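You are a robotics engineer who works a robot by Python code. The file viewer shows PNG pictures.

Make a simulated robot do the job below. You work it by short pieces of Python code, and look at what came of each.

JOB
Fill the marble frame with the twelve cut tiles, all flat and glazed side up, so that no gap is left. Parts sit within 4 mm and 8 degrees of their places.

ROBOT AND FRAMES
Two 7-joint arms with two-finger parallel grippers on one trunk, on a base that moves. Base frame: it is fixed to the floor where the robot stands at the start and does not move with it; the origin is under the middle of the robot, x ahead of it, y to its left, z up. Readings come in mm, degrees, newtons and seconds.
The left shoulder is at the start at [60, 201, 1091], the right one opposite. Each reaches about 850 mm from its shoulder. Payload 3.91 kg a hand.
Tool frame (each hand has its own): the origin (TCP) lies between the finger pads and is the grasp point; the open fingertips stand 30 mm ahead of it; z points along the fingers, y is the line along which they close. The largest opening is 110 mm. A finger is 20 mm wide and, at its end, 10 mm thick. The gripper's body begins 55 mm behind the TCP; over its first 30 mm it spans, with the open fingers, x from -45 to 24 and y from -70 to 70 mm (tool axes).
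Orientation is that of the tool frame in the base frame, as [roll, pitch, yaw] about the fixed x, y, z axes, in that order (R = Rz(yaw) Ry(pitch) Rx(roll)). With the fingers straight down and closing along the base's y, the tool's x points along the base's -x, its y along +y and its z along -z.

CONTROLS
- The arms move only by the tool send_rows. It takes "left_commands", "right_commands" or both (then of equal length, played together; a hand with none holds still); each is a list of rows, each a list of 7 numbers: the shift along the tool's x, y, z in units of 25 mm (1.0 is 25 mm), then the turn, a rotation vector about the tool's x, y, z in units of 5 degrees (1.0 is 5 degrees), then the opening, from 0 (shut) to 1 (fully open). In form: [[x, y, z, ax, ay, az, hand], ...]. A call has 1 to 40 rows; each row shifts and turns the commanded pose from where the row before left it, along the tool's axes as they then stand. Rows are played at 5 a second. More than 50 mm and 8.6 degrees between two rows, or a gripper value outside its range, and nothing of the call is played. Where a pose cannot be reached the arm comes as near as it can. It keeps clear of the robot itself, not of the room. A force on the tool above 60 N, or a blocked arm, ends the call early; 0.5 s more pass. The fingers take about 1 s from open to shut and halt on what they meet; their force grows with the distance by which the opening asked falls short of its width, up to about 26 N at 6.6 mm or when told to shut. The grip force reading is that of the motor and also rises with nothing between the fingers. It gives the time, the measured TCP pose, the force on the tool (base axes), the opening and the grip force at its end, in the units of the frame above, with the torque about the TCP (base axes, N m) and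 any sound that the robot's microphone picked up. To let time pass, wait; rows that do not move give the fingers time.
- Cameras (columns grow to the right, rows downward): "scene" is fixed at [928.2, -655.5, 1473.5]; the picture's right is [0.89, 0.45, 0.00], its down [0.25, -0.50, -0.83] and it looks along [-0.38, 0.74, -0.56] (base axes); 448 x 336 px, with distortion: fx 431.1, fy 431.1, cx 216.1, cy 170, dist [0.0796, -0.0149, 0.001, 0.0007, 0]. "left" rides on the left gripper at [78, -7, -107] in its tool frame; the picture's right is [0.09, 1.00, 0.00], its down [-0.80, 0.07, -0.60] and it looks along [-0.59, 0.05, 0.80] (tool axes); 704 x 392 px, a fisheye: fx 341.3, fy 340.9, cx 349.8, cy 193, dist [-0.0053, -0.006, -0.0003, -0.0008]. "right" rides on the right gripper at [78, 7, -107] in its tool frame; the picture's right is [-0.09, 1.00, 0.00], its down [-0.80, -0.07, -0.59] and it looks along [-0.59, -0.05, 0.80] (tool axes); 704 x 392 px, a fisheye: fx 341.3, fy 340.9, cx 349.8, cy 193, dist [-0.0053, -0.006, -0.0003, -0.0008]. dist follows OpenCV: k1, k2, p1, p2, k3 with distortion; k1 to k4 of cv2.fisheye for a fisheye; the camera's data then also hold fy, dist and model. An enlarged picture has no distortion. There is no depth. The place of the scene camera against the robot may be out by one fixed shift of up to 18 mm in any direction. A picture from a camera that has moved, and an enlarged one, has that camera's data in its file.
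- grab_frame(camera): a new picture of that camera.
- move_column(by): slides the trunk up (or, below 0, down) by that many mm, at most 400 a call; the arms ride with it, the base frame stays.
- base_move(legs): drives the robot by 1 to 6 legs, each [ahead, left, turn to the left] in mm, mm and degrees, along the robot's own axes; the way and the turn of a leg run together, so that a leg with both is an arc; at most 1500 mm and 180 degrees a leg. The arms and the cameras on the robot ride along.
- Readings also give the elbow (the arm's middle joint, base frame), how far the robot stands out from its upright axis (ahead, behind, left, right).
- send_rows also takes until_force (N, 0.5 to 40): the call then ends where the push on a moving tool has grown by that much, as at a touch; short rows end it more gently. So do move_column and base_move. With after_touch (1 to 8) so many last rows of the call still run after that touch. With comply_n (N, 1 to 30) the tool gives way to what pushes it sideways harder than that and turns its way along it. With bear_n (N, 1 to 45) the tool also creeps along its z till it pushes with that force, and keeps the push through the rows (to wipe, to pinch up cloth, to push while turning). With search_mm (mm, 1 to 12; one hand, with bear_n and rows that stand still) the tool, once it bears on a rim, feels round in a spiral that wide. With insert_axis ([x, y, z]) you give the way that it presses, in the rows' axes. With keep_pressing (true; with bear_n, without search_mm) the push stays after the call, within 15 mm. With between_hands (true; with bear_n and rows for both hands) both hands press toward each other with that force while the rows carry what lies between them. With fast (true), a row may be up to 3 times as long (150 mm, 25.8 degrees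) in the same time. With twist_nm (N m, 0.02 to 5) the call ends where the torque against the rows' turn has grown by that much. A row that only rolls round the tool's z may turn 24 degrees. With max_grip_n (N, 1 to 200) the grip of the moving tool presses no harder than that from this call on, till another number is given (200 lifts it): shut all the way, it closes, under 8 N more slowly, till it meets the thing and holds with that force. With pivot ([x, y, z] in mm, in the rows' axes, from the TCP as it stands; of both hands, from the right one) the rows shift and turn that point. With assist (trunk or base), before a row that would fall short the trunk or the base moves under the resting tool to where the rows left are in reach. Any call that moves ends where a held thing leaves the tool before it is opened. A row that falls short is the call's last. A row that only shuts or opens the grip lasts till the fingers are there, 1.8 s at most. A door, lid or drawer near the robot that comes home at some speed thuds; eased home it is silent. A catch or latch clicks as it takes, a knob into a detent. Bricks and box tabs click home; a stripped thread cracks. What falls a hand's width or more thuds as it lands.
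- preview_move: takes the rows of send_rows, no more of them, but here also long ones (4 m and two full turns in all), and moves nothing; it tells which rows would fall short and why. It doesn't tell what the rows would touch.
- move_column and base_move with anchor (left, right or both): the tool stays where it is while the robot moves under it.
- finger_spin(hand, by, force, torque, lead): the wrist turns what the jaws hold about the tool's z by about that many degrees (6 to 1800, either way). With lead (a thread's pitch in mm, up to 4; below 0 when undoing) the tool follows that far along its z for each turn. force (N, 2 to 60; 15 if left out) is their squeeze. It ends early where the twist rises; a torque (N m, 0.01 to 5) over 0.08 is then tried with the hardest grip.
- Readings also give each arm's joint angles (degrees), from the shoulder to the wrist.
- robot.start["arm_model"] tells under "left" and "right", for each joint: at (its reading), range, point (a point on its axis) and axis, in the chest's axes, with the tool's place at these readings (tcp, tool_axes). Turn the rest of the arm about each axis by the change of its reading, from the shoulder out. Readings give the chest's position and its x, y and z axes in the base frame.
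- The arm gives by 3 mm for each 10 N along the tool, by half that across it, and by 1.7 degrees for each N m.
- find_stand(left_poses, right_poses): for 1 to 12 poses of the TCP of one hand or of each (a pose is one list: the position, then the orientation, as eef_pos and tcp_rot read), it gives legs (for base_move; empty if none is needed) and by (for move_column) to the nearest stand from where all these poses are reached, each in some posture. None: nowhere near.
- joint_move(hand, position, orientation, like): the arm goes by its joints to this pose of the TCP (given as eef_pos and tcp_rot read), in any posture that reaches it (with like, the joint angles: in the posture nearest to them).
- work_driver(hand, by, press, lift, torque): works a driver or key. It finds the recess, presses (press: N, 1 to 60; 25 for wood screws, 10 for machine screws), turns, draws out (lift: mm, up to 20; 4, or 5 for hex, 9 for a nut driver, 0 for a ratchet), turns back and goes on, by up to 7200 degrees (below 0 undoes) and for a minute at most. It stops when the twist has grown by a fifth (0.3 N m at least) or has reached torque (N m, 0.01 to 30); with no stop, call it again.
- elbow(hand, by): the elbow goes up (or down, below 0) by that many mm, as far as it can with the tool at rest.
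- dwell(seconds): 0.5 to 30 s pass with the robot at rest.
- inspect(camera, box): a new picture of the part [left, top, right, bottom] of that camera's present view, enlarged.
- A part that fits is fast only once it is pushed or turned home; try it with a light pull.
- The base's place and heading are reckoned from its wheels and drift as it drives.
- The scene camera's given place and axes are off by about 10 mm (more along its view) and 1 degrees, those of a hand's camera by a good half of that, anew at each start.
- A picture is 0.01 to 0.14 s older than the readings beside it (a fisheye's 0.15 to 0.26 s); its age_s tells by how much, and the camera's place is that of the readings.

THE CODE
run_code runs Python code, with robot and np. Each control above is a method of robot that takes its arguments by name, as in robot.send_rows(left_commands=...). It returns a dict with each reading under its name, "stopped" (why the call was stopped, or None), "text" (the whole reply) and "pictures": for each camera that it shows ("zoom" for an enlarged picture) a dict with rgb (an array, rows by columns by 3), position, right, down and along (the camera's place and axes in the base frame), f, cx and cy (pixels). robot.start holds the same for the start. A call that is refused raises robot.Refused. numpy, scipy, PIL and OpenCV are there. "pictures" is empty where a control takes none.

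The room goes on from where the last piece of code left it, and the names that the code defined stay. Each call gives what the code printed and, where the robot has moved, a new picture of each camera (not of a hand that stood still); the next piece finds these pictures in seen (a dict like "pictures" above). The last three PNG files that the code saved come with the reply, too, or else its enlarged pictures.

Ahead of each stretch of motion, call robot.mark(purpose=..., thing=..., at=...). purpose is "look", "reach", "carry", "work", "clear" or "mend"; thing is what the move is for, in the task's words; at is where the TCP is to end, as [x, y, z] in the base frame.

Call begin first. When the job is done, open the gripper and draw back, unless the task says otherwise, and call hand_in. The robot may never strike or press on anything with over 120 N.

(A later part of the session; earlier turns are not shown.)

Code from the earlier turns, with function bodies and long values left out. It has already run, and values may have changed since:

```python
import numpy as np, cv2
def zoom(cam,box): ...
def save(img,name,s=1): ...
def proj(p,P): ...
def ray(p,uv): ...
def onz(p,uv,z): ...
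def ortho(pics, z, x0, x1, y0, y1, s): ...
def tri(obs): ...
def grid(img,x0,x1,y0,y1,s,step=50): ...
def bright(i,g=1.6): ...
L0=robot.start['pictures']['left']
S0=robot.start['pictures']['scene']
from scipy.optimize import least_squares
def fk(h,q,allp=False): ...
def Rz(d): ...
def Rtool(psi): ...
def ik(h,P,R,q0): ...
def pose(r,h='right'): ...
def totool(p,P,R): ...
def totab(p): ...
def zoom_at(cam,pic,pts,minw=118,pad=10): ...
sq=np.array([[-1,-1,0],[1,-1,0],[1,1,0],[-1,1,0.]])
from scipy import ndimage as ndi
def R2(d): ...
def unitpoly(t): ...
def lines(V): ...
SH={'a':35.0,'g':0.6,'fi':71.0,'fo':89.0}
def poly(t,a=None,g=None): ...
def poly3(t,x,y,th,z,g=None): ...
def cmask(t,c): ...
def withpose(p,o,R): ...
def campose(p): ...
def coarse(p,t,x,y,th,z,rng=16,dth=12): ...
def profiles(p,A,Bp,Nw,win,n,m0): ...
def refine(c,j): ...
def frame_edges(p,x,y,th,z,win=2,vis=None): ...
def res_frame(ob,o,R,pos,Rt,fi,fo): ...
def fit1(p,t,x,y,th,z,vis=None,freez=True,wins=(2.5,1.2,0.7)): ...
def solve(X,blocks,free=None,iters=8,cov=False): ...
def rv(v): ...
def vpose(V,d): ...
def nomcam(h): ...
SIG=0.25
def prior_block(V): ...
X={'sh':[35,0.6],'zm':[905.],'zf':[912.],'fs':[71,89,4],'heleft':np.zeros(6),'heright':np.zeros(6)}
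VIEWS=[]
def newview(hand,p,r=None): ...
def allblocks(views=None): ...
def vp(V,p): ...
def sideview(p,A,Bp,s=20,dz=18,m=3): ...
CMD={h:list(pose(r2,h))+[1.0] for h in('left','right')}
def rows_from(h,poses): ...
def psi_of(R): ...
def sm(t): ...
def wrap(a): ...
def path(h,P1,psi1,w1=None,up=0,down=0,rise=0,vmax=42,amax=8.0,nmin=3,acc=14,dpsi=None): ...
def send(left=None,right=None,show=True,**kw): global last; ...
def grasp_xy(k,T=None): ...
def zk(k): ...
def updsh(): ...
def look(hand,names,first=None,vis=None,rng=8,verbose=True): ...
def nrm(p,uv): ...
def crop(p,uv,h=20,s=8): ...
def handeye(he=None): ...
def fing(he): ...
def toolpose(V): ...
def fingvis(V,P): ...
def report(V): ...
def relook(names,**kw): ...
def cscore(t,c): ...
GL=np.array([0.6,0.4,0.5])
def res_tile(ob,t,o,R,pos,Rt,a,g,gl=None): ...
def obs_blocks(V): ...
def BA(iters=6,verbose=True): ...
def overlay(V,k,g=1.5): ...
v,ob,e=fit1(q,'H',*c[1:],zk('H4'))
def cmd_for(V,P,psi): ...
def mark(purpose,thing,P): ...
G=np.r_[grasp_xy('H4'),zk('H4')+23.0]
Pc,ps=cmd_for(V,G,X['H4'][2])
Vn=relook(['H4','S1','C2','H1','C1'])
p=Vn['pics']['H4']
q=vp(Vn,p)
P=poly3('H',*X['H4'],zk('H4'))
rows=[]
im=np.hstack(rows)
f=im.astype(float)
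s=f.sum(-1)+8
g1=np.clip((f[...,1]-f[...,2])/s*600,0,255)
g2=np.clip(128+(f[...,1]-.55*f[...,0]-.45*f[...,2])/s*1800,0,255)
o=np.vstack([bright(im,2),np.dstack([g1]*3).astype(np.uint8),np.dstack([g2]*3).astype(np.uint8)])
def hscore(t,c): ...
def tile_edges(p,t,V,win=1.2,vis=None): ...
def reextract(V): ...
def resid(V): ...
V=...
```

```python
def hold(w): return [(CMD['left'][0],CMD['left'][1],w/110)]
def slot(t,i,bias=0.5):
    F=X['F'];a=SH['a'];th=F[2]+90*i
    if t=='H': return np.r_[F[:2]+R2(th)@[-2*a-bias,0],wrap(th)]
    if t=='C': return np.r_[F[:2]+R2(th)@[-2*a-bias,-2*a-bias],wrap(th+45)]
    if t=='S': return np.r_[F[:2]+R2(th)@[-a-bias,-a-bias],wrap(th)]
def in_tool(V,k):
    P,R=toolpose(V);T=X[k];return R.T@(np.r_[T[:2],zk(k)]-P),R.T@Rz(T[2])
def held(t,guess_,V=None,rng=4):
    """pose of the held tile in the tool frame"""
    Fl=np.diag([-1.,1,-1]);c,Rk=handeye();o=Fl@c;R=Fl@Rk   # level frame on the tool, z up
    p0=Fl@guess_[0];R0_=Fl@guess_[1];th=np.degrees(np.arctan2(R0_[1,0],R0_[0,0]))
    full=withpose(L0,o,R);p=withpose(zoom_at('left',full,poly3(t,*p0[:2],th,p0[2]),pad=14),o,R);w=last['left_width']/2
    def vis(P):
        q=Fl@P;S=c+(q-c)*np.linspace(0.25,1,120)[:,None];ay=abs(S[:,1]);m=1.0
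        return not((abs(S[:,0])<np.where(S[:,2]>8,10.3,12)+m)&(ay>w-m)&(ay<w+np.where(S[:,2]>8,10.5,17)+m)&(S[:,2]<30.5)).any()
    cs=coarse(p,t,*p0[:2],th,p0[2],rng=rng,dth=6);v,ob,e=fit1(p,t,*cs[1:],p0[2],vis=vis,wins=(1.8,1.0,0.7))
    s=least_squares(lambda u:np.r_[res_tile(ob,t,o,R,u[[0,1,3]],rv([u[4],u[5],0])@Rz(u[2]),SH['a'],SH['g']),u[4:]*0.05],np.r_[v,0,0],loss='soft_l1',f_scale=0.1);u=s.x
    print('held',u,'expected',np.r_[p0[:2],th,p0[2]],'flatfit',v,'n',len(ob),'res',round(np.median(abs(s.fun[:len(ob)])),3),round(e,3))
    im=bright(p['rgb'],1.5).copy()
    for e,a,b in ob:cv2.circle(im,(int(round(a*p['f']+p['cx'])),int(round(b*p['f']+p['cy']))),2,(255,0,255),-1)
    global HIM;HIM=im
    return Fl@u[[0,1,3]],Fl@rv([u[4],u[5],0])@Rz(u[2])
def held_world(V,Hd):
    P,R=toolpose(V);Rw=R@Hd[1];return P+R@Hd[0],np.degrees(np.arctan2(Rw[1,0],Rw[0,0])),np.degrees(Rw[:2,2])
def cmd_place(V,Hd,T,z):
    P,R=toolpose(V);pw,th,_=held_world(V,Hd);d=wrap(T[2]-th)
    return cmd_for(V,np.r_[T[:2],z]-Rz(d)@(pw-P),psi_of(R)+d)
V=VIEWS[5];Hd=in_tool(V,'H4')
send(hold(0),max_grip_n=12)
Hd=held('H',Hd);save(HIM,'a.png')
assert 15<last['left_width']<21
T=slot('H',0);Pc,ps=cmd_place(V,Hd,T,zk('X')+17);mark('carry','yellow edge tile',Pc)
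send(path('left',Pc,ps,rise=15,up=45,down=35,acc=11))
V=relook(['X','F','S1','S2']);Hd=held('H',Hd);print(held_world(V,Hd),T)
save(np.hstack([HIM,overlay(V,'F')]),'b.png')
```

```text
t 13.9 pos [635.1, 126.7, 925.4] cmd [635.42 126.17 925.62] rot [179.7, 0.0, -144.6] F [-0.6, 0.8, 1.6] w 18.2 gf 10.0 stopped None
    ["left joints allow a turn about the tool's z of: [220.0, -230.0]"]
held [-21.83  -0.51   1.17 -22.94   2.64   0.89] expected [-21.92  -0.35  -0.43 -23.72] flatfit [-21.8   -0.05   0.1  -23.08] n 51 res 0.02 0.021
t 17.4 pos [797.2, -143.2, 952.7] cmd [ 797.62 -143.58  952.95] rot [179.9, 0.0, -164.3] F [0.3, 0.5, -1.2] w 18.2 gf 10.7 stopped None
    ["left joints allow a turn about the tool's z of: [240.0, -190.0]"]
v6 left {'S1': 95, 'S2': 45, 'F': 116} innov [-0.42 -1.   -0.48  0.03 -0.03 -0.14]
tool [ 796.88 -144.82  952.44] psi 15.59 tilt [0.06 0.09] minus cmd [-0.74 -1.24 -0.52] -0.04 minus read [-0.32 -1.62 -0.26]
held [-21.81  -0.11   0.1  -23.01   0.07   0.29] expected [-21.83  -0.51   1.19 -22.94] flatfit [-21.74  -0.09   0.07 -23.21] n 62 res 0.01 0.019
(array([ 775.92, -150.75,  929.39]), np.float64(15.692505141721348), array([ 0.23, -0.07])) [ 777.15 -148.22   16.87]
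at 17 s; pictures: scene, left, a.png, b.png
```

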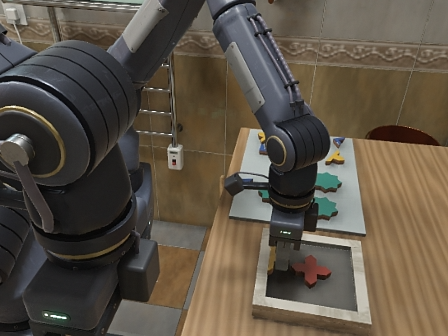

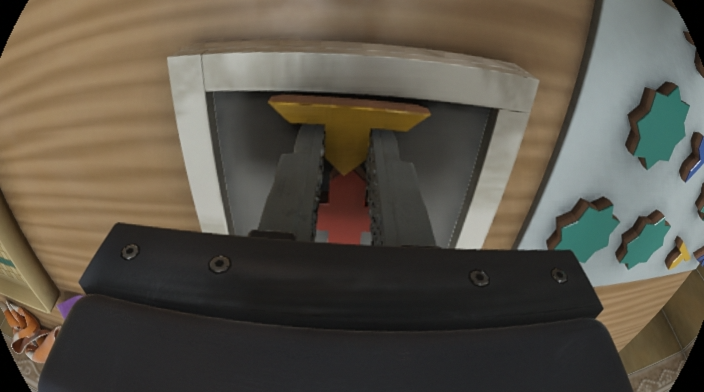

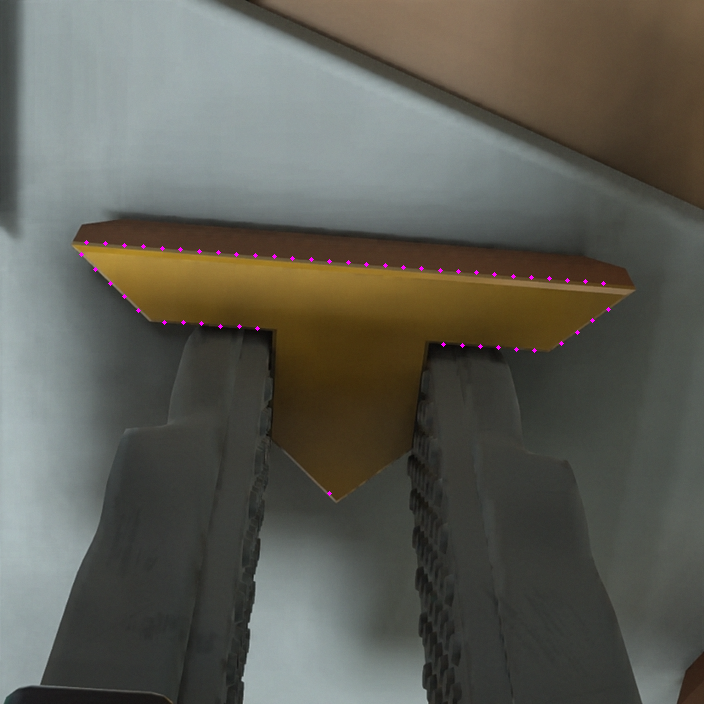

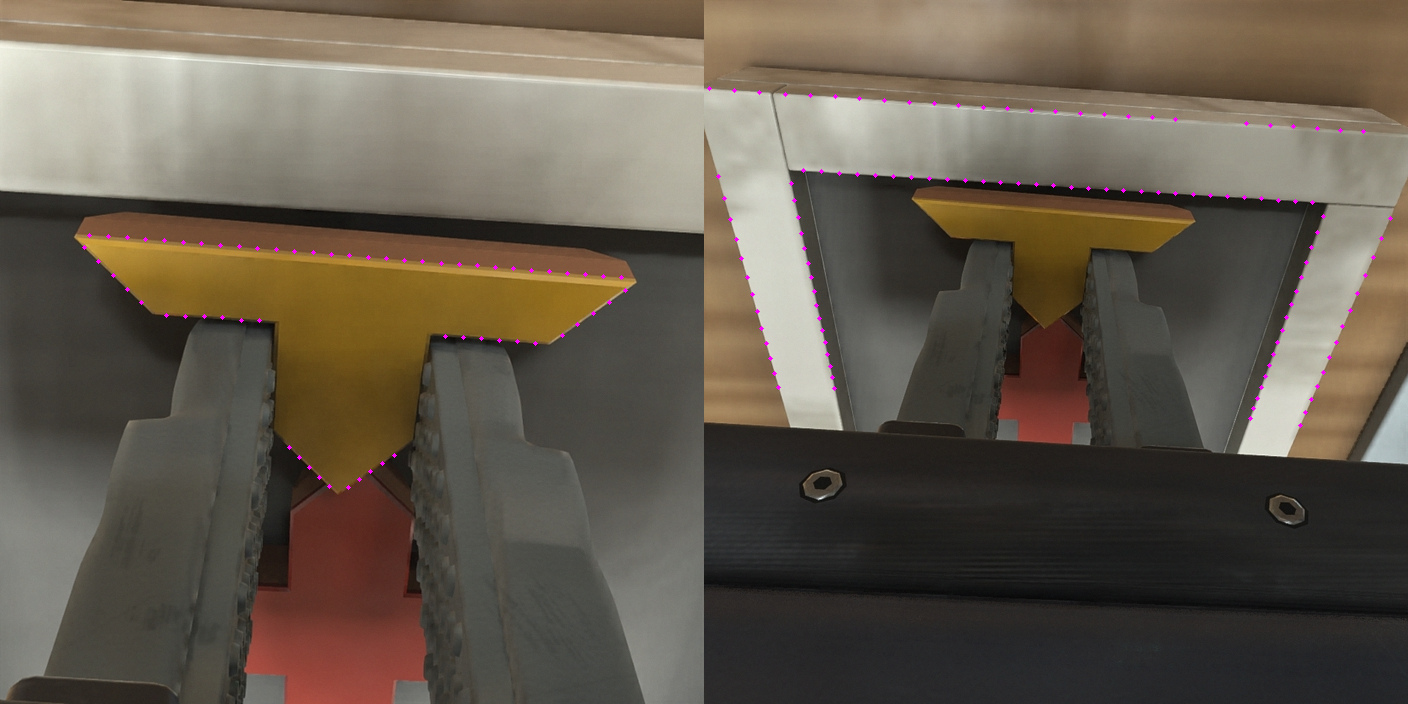

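```python
def prior_block(V):
    if V['hand']=='scene': return (lambda d:d/np.array([12,12,12,1,1,1.]),[V['key']],0)
    c0,Rc=nomcam(V['hand'])
    def f(d,he):
        Rt=V['R']@Rc.T
        return np.r_[(d[:3]-Rt@he[:3])/0.6,(d[3:]-Rt@he[3:])/0.1]*[.7,.7,.7,1,1,.5]
    return (f,[V['key'],'he'+V['hand']],0)
BA();V=VIEWS[6];report(V);resid(V);Hd=held('H',Hd);print(held_world(V,Hd))
def cross(V,t=None,Hd=None,name='c.png',draw=True):
    P,R=toolpose(V);w=last['left_width']/2;ims=[]
    for cam,W_,full in(('scene',VIEWS[2],S0),('right',VIEWS[4],VIEWS[4]['full'])):
        p=vp(W_,zoom_at(cam,vp(W_,full),P+[0,0,-25]+sq*35,pad=4));s=2 if cam=='scene' else 1
        im=cv2.resize(bright(p['rgb'],1.7),None,fx=s,fy=s,interpolation=cv2.INTER_CUBIC)
        Ls=[np.array([(10,sg*w,30),(10,sg*(w+10),30),(-10,sg*(w+10),30),(-10,sg*w,30)])@R.T+P for sg in(1,-1)]
        if t:Ls.append((poly3(t,0,0,0,0)@Hd[1].T+Hd[0])@R.T+P)
        if draw:
            for L in Ls:cv2.polylines(im,[np.round((proj(p,L)*s+(s-1)/2)*16).astype(np.int32)],True,(0,255,255),1,cv2.LINE_AA,4)
        ims.append(im[:666])
    save(np.hstack(ims),name)
cross(V,'H',Hd)
```

```text
sh [35.04  0.64] [0.07 0.02]
gl [0.8  0.58 0.46] [0.06 0.07 0.07]
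zm [902.63] [0.57]
zf [913.71] [0.56]
fs [70.82 89.19  2.81] [0.13 0.17 0.06]
heleft [-5.84  2.06  1.95 -0.07  0.34  0.19] [0.15 0.14 0.09 0.05 0.06 0.03]
X [ 844.7  -126.98   16.95] [0.62 0.59 0.11]
F [ 844.71 -126.99   16.94] [0.62 0.59 0.09]
tool [ 797.   -144.1   952.62] psi 15.66 tilt [0.05 0.07] minus cmd [-0.62 -0.52 -0.33] 0.03 minus read [-0.2  -0.9  -0.08]
S1 95 0.03 0.02; S2 45 0.05 0.04; F 116 0.02 0.0; 
held [-21.93  -0.01  -0.06 -22.7   -0.32   0.28] expected [-21.81  -0.11   0.1  -23.01] flatfit [-21.85  -0.07   0.06 -22.92] n 62 res 0.013 0.019
(array([ 775.91, -150.  ,  929.89]), np.float64(15.598438205073359), array([0.14, 0.32]))
at 17 s; pictures: c.png
```

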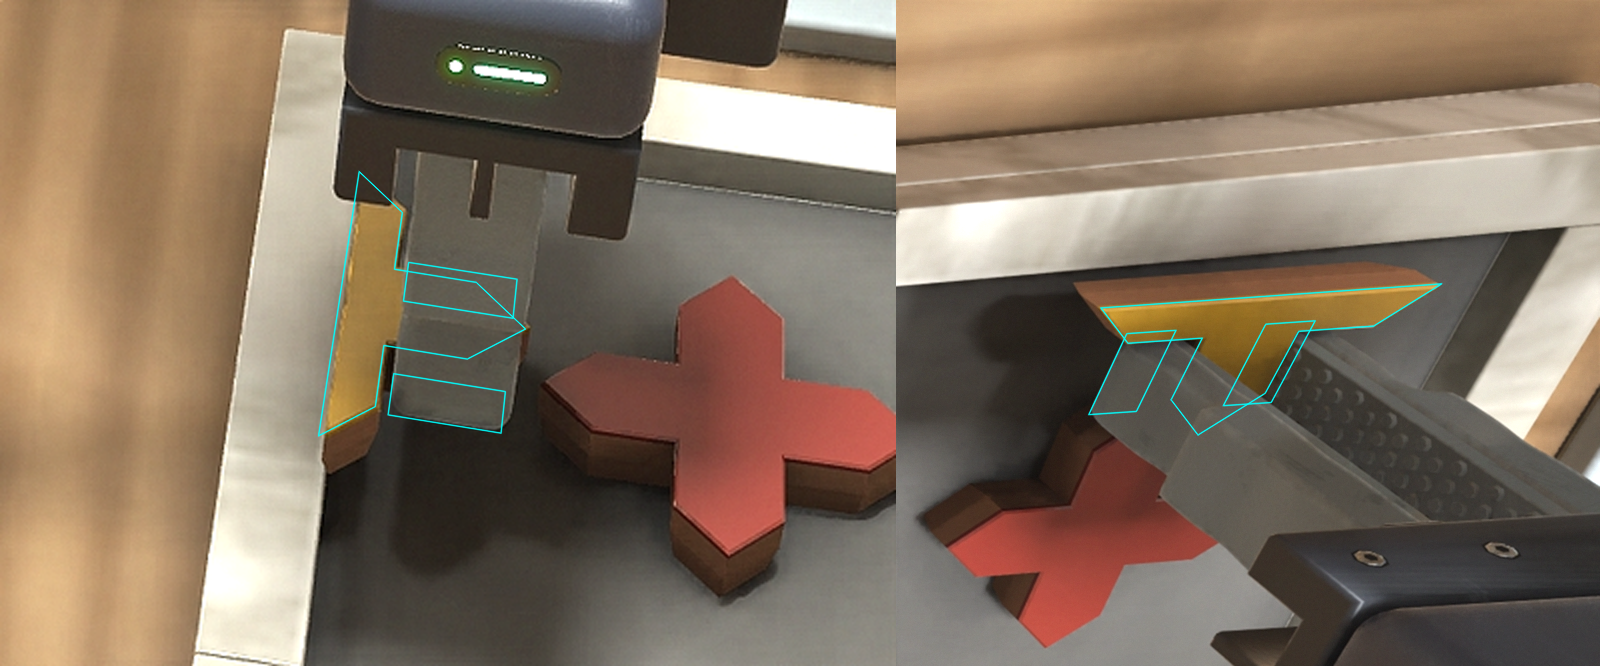

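```python
def err(V,Hd,T):
    pw,th,tl=held_world(V,Hd);e=R2(X['F'][2]).T@(pw[:2]-T[:2]);print('ERR frame axes',e,'deg',round(wrap(th-T[2]),2),'height',round(pw[2]-zk('X'),2),'tilt',tl);return e,wrap(th-T[2]),pw[2]-zk('X')
def descend(Pc,ps,n=5,w=None):
    P0,R0_,w0=CMD['left'];dp=wrap(ps-psi_of(R0_));out=[]
    for t in np.linspace(0,1,n+1)[1:]:
        fz=0.5*t+0.5*sm(t);fl=min(1,np.sin(min(1,t/0.4)*np.pi/2))
        out.append((np.r_[P0[:2]+(Pc-P0)[:2]*fl,P0[2]+(Pc[2]-P0[2])*fz],Rz(dp*fl)@R0_,w0))
    return out
T=slot('H',0);Pc,ps=cmd_place(V,Hd,T,zk('X')+0.3);mark('carry','yellow edge tile',Pc)
send(descend(Pc,ps),until_force=4)
V=relook(['F','S1','S2']);Hd=held('H',Hd);err(V,Hd,T);cross(V,'H',Hd,draw=False)
```

```text
t 18.7 pos [797.8, -141.1, 937.6] cmd [ 798.75 -140.65  937.07] rot [179.8, -0.1, -163.3] F [-0.4, 0.2, -0.7] w 18.2 gf 10.5 stopped None
    ["left joints allow a turn about the tool's z of: [250.0, -190.0]"]
v7 left {'S1': 96, 'F': 114} innov [-0.18  0.34  1.93 -0.09 -0.02 -0.04]
tool [ 798.28 -140.64  939.65] psi 16.7 tilt [-0.06  0.14] minus cmd [-0.47  0.01  2.58] -0.27 minus read [0.48 0.46 2.05]
held [-21.87  -0.16   0.16 -22.92   0.25   0.26] expected [-21.93  -0.01  -0.06 -22.7 ] flatfit [-21.81  -0.11   0.07 -23.1 ] n 62 res 0.017 0.024
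ERR frame axes [0.32 0.47] deg -0.07 height 3.02 tilt [ 0.38 -0.31]
at 19 s; pictures: scene, left, c.png
```

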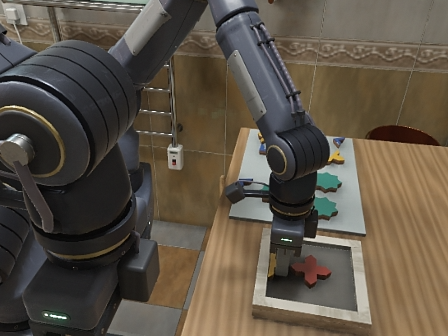

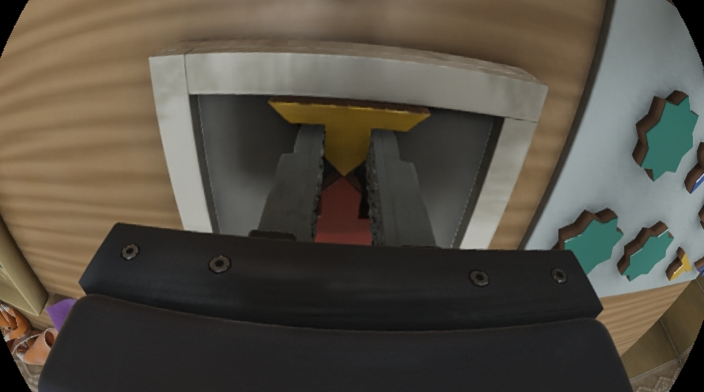

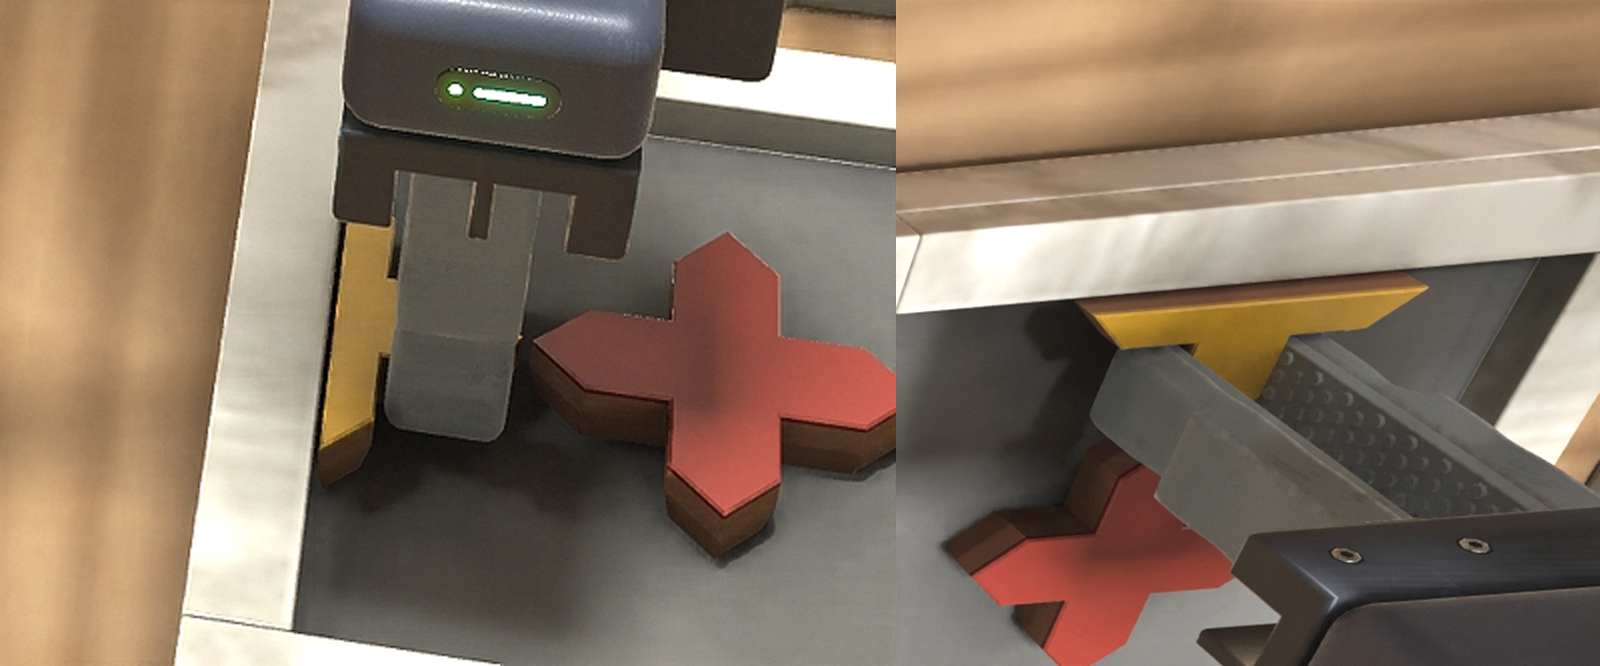

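```python
VIEWS.pop()
V=relook(['F','S1','S2','S3']);Hd=held('H',Hd);err(V,Hd,T);resid(V);cross(V,'H',Hd);print(V['full']['age_s'],V['o'])
```

```text
v7 left {'S1': 96, 'F': 112} innov [-0.18  0.34  1.93 -0.09 -0.02 -0.04]
tool [ 798.28 -140.64  939.65] psi 16.7 tilt [-0.06  0.14] minus cmd [-0.47  0.01  2.58] -0.27 minus read [0.48 0.46 2.05]
held [-21.91  -0.02  -0.11 -22.86  -0.53   0.32] expected [-21.87  -0.16   0.16 -22.92] flatfit [-21.81  -0.12   0.09 -23.1 ] n 62 res 0.019 0.02
ERR frame axes [0.29 0.61] deg -0.35 height 3.09 tilt [0.21 0.45]
S1 96 0.05 0.04; F 112 0.02 -0.01; 
0.218 [ 726.3 -170.3 1043.7]
at 19 s; pictures: c.png
```

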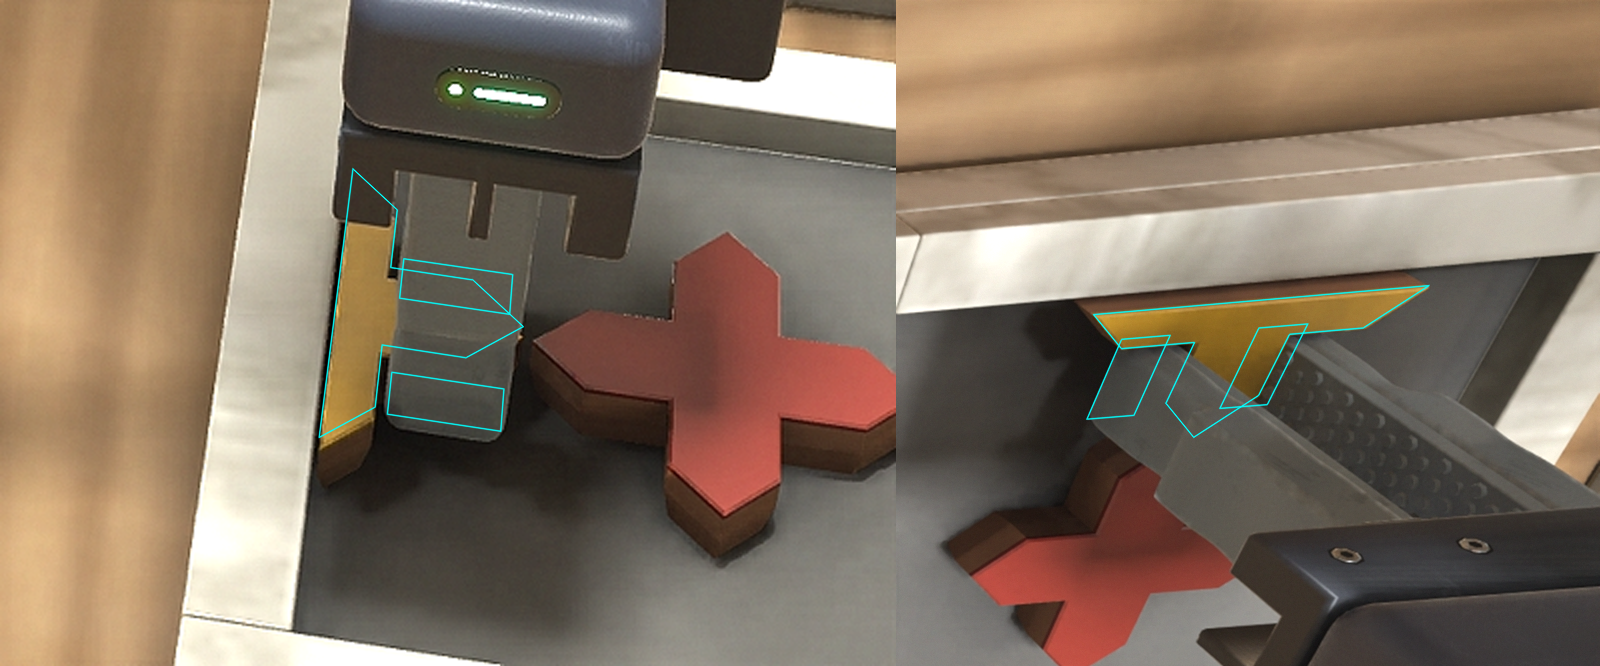

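```python
VIEWS.pop()
for i in (3,4,5,6):VIEWS[i]['stale']=True
def prior_block(V):
    if V['hand']=='scene': return (lambda d:d/np.array([12,12,12,1,1,1.]),[V['key']],0)
    c0,Rc=nomcam(V['hand']);w=np.array([.7,.7,.7,1,1,.7])*(0.35 if V.get('stale') else 1)
    def f(d,he):
        Rt=V['R']@Rc.T
        return np.r_[(d[:3]-Rt@he[:3])/0.6,(d[3:]-Rt@he[3:])/0.1]*w
    return (f,[V['key'],'he'+V['hand']],0)
last=robot.dwell(seconds=0.5);print(last['left_eef_pos'],last['left_contact_force'])
V=relook(['F','S1','S2','S3']);Hd=held('H',Hd);err(V,Hd,T);resid(V);cross(V,'H',Hd)
```

```text
[797.7, -141.0, 937.6] [0.2, -0.7, 0.2]
v7 left {'S1': 96, 'F': 110} innov [-0.29  0.32  0.29 -0.1   0.   -0.06]
tool [ 798.11 -140.63  937.3 ] psi 16.67 tilt [-0.07  0.13] minus cmd [-0.64  0.02  0.22] -0.29 minus read [ 0.41  0.37 -0.3 ]
held [-21.88  -0.19   0.2  -22.96   0.37   0.15] expected [-21.91  -0.02  -0.12 -22.86] flatfit [-21.84  -0.12   0.06 -23.05] n 62 res 0.014 0.017
ERR frame axes [0.15 0.5 ] deg -0.06 height 0.64 tilt [ 0.32 -0.44]
S1 96 0.05 0.04; F 110 0.03 -0.0;
at 19 s; pictures: scene, c.png
```

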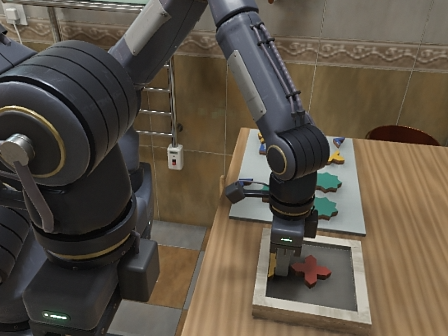

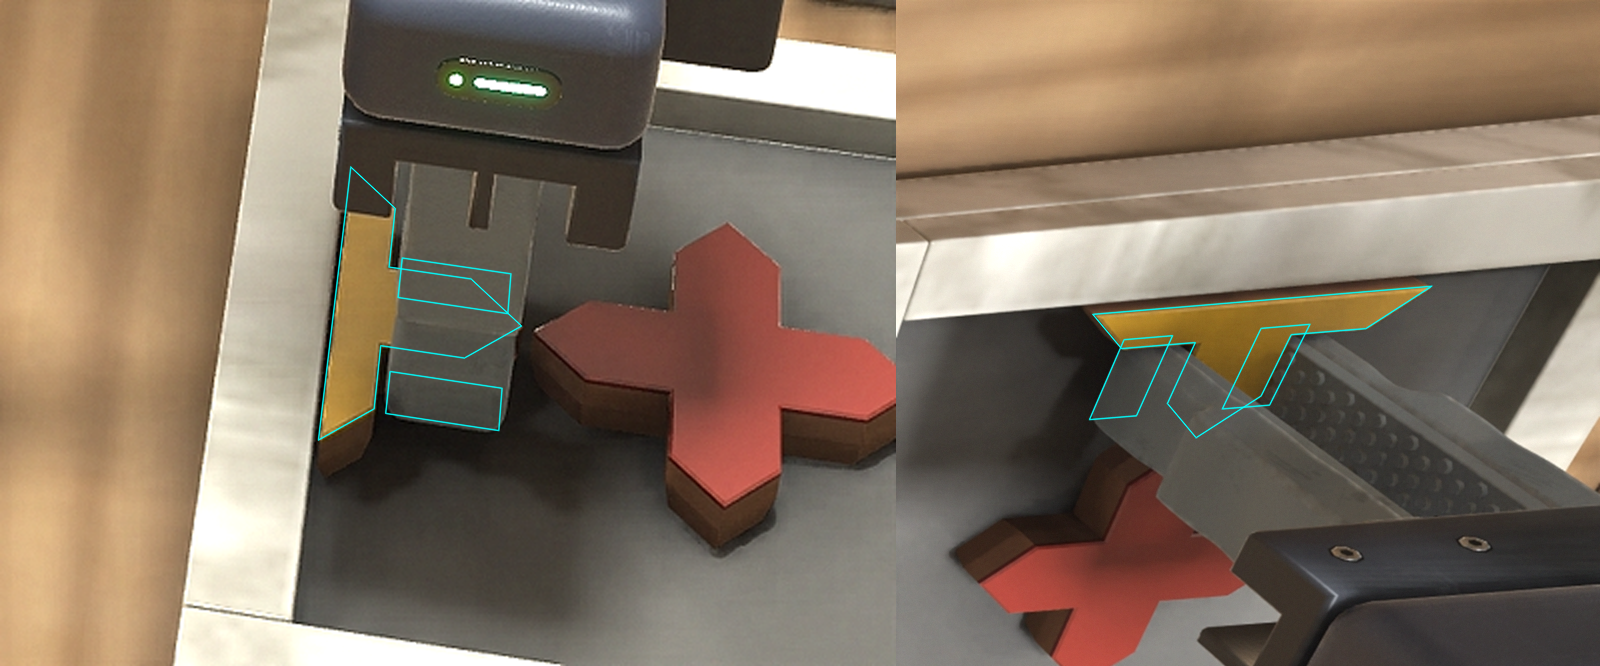

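```python
def held(t,guess_,V=None,rng=4):
    Fl=np.diag([-1.,1,-1]);c,Rk=handeye();o=Fl@c;R=Fl@Rk
    p0=Fl@guess_[0];R0_=Fl@guess_[1];th=np.degrees(np.arctan2(R0_[1,0],R0_[0,0]))
    full=withpose(L0,o,R);p=withpose(zoom_at('left',full,poly3(t,*p0[:2],th,p0[2]),pad=14),o,R);w=last['left_width']/2
    def vis(P):
        q=Fl@P;S=c+(q-c)*np.linspace(0.25,1,120)[:,None];ay=abs(S[:,1]);m=1.0
        return not((abs(S[:,0])<np.where(S[:,2]>8,10.3,12)+m)&(ay>w-m)&(ay<w+np.where(S[:,2]>8,10.5,17)+m)&(S[:,2]<30.5)).any()
    cs=coarse(p,t,*p0[:2],th,p0[2],rng=rng,dth=6);v,ob,e=fit1(p,t,*cs[1:],p0[2],vis=vis,wins=(1.8,1.0,0.7))
    s=least_squares(lambda u:np.r_[res_tile(ob,t,o,R,u[[0,1,3]],rv([u[4],u[5],0])@Rz(u[2]),SH['a'],SH['g']),np.repeat(u[4]*0.1,6),u[5]*0.04],np.r_[v,0,0],loss='soft_l1',f_scale=0.1);u=s.x
    print('held',u,'exp',np.r_[p0[:2],th,p0[2]],'flat',v,'n',len(ob),'res',round(np.median(abs(s.fun[:len(ob)])),3),round(e,3))
    im=bright(p['rgb'],1.5).copy()
    for e,a,b in ob:cv2.circle(im,(int(round(a*p['f']+p['cx'])),int(round(b*p['f']+p['cy']))),2,(255,0,255),-1)
    global HIM;HIM=im
    return Fl@u[[0,1,3]],Fl@rv([u[4],u[5],0])@Rz(u[2])
def still(ps,n=2): return ps+[ps[-1]]*n
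ONMAT=['H1','H2','H3','C1','C2','C3','C4','S1','S2','S3','S4'];PLACED=[]
NAME={'H':'yellow edge tile','C':'blue corner tile','S':'green star tile'}
def near(k,n=6): return sorted(ONMAT,key=lambda j:np.linalg.norm(X[j][:2]-X[k][:2]))[:n]
def frame_names(): return ['X']+PLACED+['F']+[k for k in('S1','S2') if k in ONMAT]
def after_release(k,T):
    kp=k+'p';V=relook(frame_names());X[kp]=T.copy();q=vp(V,V['full'])
    p=zoom_at('left',q,poly3(k[0],*T,zk(kp)),pad=14);V['pics'][kp]=p;q=vp(V,p)
    c=coarse(q,k[0],*T,zk(kp),rng=5,dth=6);v,ob,e=fit1(q,k[0],*c[1:],zk(kp),vis=lambda P:fingvis(V,P))
    print('free-z fit dz',round(v[3]-zk(kp),2),'res',round(e,3),'n',len(ob))
    V['obs'][kp]=ob;solve(X,obs_blocks(V),free=[kp]);PLACED.append(kp)
    print('PLACED',kp,R2(X['F'][2]).T@(X[kp][:2]-T[:2]),round(wrap(X[kp][2]-T[2]),2));return V
def go_hover(k,psi,w,h=22):
    G=np.r_[grasp_xy(k),zk(k)+30+h];mark('reach',NAME[k[0]],G)
    send(still(path('left',G,psi,w,rise=12,up=35,down=25,acc=11)))
    V=relook(near(k));save(np.hstack([overlay(V,k),cv2.resize(bright(V['full']['rgb'],1.3),None,fx=1,fy=704/392)]),'a.png');return V
Pc,ps=cmd_place(V,Hd,T,zk('X')+0.0)
send([(Pc,Rz(wrap(ps-psi_of(CMD['left'][1])))@CMD['left'][1],0)])
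mark('clear',NAME['H'],Pc)
send(still(hold(33),1))
V=after_release('H4',T);save(overlay(V,'H4p'),'b.png')
V=go_hover('H1',X['H1'][2]-180,33)
```

```text
t 19.6 pos [797.9, -141.6, 937.6] cmd [ 798.75 -141.15  936.43] rot [179.8, -0.1, -163.3] F [-0.9, 0.8, 1.9] w 18.2 gf 9.7 stopped None
    ["left joints allow a turn about the tool's z of: [250.0, -190.0]"]
t 20.6 pos [797.9, -142.2, 935.3] cmd [ 798.75 -141.15  936.43] rot [-179.9, 0.0, -163.4] F [-0.2, 0.2, -0.3] w 33.5 gf 0.1 stopped None
    ["left joints allow a turn about the tool's z of: [250.0, -190.0]"]
v8 left {'X': 29, 'S1': 96, 'F': 108} innov [ 0.47  0.87 -0.01  0.02 -0.08 -0.02]
tool [ 797.85 -141.1   936.38] psi 16.66 tilt [ 0.01 -0.22] minus cmd [-0.9   0.04 -0.05] -0.36 minus read [-0.05  1.1   1.08]
free-z fit dz 0.52 res 0.024 n 75
PLACED H4p [0.37 0.06] -0.27
t 25.1 pos [588.3, 275.7, 953.8] cmd [588.54 275.84 954.63] rot [-179.8, 0.0, 169.9] F [0.9, 0.6, 0.0] w 33.5 gf 0.1 stopped None
    ["left joints allow a turn about the tool's z of: [140.0, -290.0]"]
v9 left {'H1': 41} innov [-0.09  0.51 -0.22  0.03  0.01  0.01]
tool [587.93 277.95 953.22] psi -10.15 tilt [-0.13 -0.05] minus cmd [-0.61  2.11 -1.41] -0.1 minus read [-0.37  2.25 -0.58]
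at 25 s; pictures: scene, left, b.png, a.png
```

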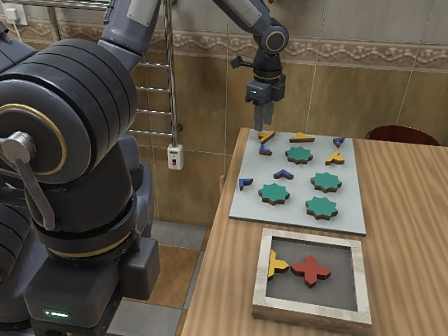

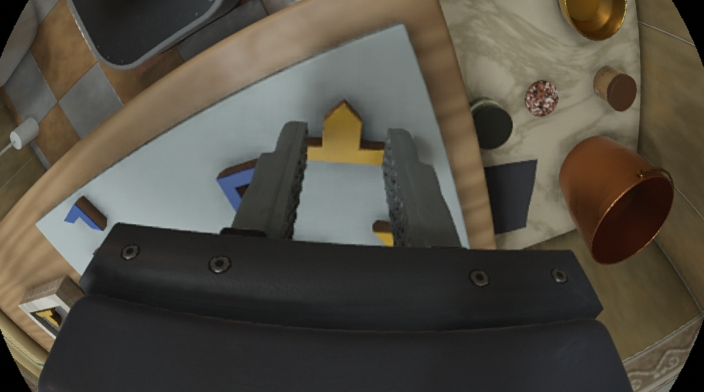

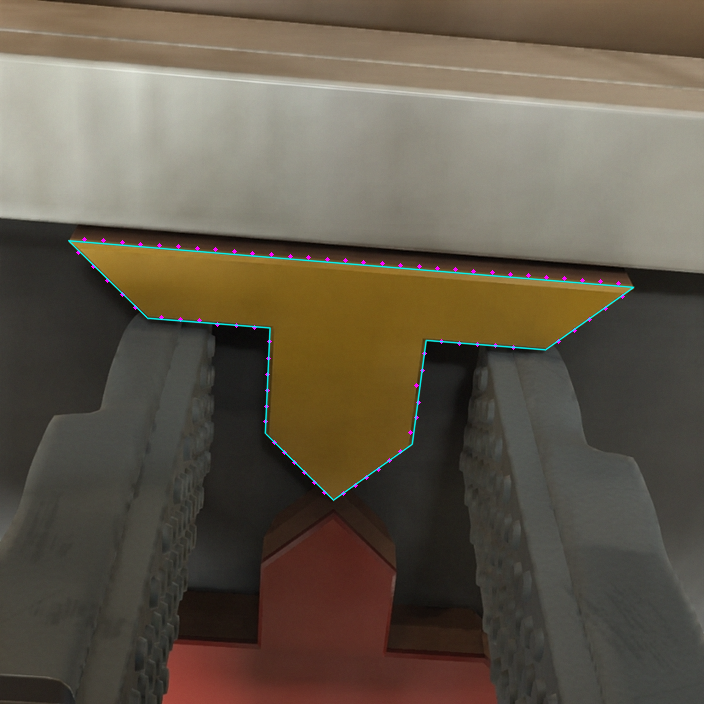

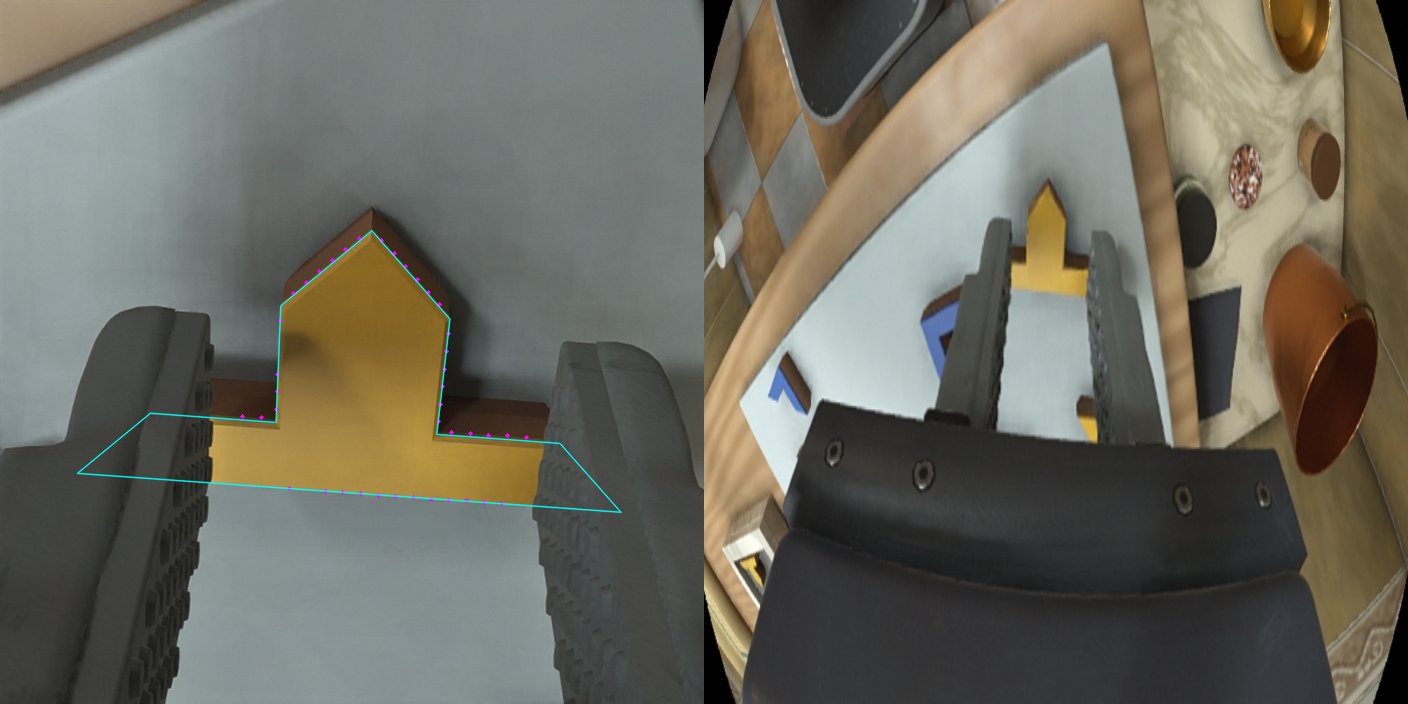

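```python
def grasp_xy(k,T=None):
    T=X[k] if T is None else T
    if k[0]=='H': return T[:2]+R2(T[2])@[22.2,0]
    if k[0]=='C': s=ARM[k];return T[:2]+R2(T[2]+45*s)@[22.0,-s*5.125]
    return T[:2].copy()
ARM={'C3':1,'C2':-1,'C4':-1,'C1':-1}
VIEWS.pop();V=relook(ONMAT);BA();report(V)
def pick(V,k,psi,dz):
    G=np.r_[grasp_xy(k),zk(k)+dz];Pc,ps=cmd_for(V,G,psi);mark('reach',NAME[k[0]],Pc)
    send(still(descend(Pc,ps,4)))
    V=relook(near(k));P,R=toolpose(V);e=R.T@(P-G);print('grasp err (tool axes)',e,round(wrap(psi_of(R)-psi),2));return V,e
def close_carry(V,k,T,wr,force=12):
    Hd=in_tool(V,k);send(hold(0),max_grip_n=force)
    assert wr[0]<last['left_width']<wr[1]
    Hd=held(k[0],Hd);ONMAT.remove(k)
    Pc,ps=cmd_place(V,Hd,T,zk('X')+17);Pt,Rt=toolpose(V)
    Pc=Pc+(Pt-V['cmd'][0])-FOFF;mark('carry',NAME[k[0]],Pc)
    send(still(path('left',Pc,ps,rise=15,up=45,down=35,acc=11)))
    V=relook(frame_names());Hd=held(k[0],Hd);err(V,Hd,T);resid(V)
    save(np.hstack([HIM,overlay(V,'F')]),'b.png');cross(V,k[0],Hd);return V,Hd
FOFF=np.array([-0.6,0,0.])
V,e=pick(V,'H1',X['H1'][2]-180,23)
assert abs(e).max()<1.6
T=slot('H',2);V,Hd=close_carry(V,'H1',T,(16,21))
```

```text
v9 left {'H1': 40} innov [-0.11  0.52 -0.18  0.03  0.01  0.01]
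tool [587.91 277.96 953.27] psi -10.15 tilt [-0.13 -0.05] minus cmd [-0.63  2.12 -1.35] -0.1 minus read [-0.39  2.26 -0.53]
sh [35.03  0.64] [0.06 0.02]
gl [0.8  0.61 0.49] [0.05 0.06 0.06]
zm [902.78] [0.53]
zf [913.85] [0.52]
fs [70.78 89.14  2.82] [0.12 0.15 0.06]
heleft [-5.84  2.09  1.94 -0.06  0.34  0.2 ] [0.15 0.14 0.09 0.06 0.06 0.03]
X [ 844.46 -127.33   16.95] [0.54 0.51 0.09]
F [ 844.46 -127.35   16.96] [0.54 0.51 0.07]
tool [587.7  277.3  953.31] psi -10.17 tilt [-0.14 -0.07] minus cmd [-0.84  1.46 -1.32] -0.12 minus read [-0.6   1.6  -0.49]
t 26.3 pos [589.3, 273.4, 924.7] cmd [588.41 273.82 927.1 ] rot [-179.8, -0.1, 170.0] F [-0.2, 0.2, 0.4] w 33.5 gf 0.0 stopped None
    ["left joints allow a turn about the tool's z of: [140.0, -290.0]"]
v10 left {'H1': 38} innov [-0.53  0.82 -0.49  0.03  0.04  0.04]
tool [588.59 274.43 926.16] psi -10.12 tilt [-0.19 -0.1 ] minus cmd [ 0.18  0.61 -0.94] -0.22 minus read [-0.71  1.03  1.46]
grasp err (tool axes) [-1.15 -0.66 -0.38] -0.1
t 27.7 pos [588.9, 273.4, 924.8] cmd [588.41 273.82 927.1 ] rot [-179.8, 0.0, 170.0] F [0.4, -0.6, 2.9] w 18.4 gf 9.7 stopped None
    ["left joints allow a turn about the tool's z of: [140.0, -290.0]"]
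held [  21.88    0.02 -179.9   -24.05    0.     -0.55] exp [  21.11    0.75 -179.9   -23.31] flat [  21.55   -0.01 -179.89  -23.59] n 17 res 0.013 0.015
t 32.2 pos [891.1, -112.7, 955.4] cmd [ 891.66 -113.06  954.97] rot [179.8, 0.0, -163.1] F [-0.2, 0.3, 0.4] w 18.4 gf 10.4 stopped None
    ["left joints allow a turn about the tool's z of: [230.0, -170.0]"]
v11 left {'X': 51, 'S1': 48, 'S2': 95, 'F': 107} innov [-0.4  -1.19 -0.04  0.07 -0.02  0.01]
tool [ 891.89 -115.3   955.04] psi 16.87 tilt [0.   0.21] minus cmd [ 0.23 -2.25  0.08] -0.21 minus read [ 0.79 -2.6  -0.36]
held [  19.9    -0.72 -180.97  -21.15    0.08    2.09] exp [  21.88    0.02 -179.9   -24.05] flat [  21.24   -0.6  -180.97  -22.99] n 17 res 0.054 0.053
ERR frame axes [-1.75 -2.99] deg -1.05 height 20.06 tilt [2.02 0.33]
X 51 0.05 0.02; S1 48 0.04 0.01; S2 95 0.02 0.01; F 107 0.03 -0.01;
at 32 s; pictures: scene, left, b.png, c.png
```

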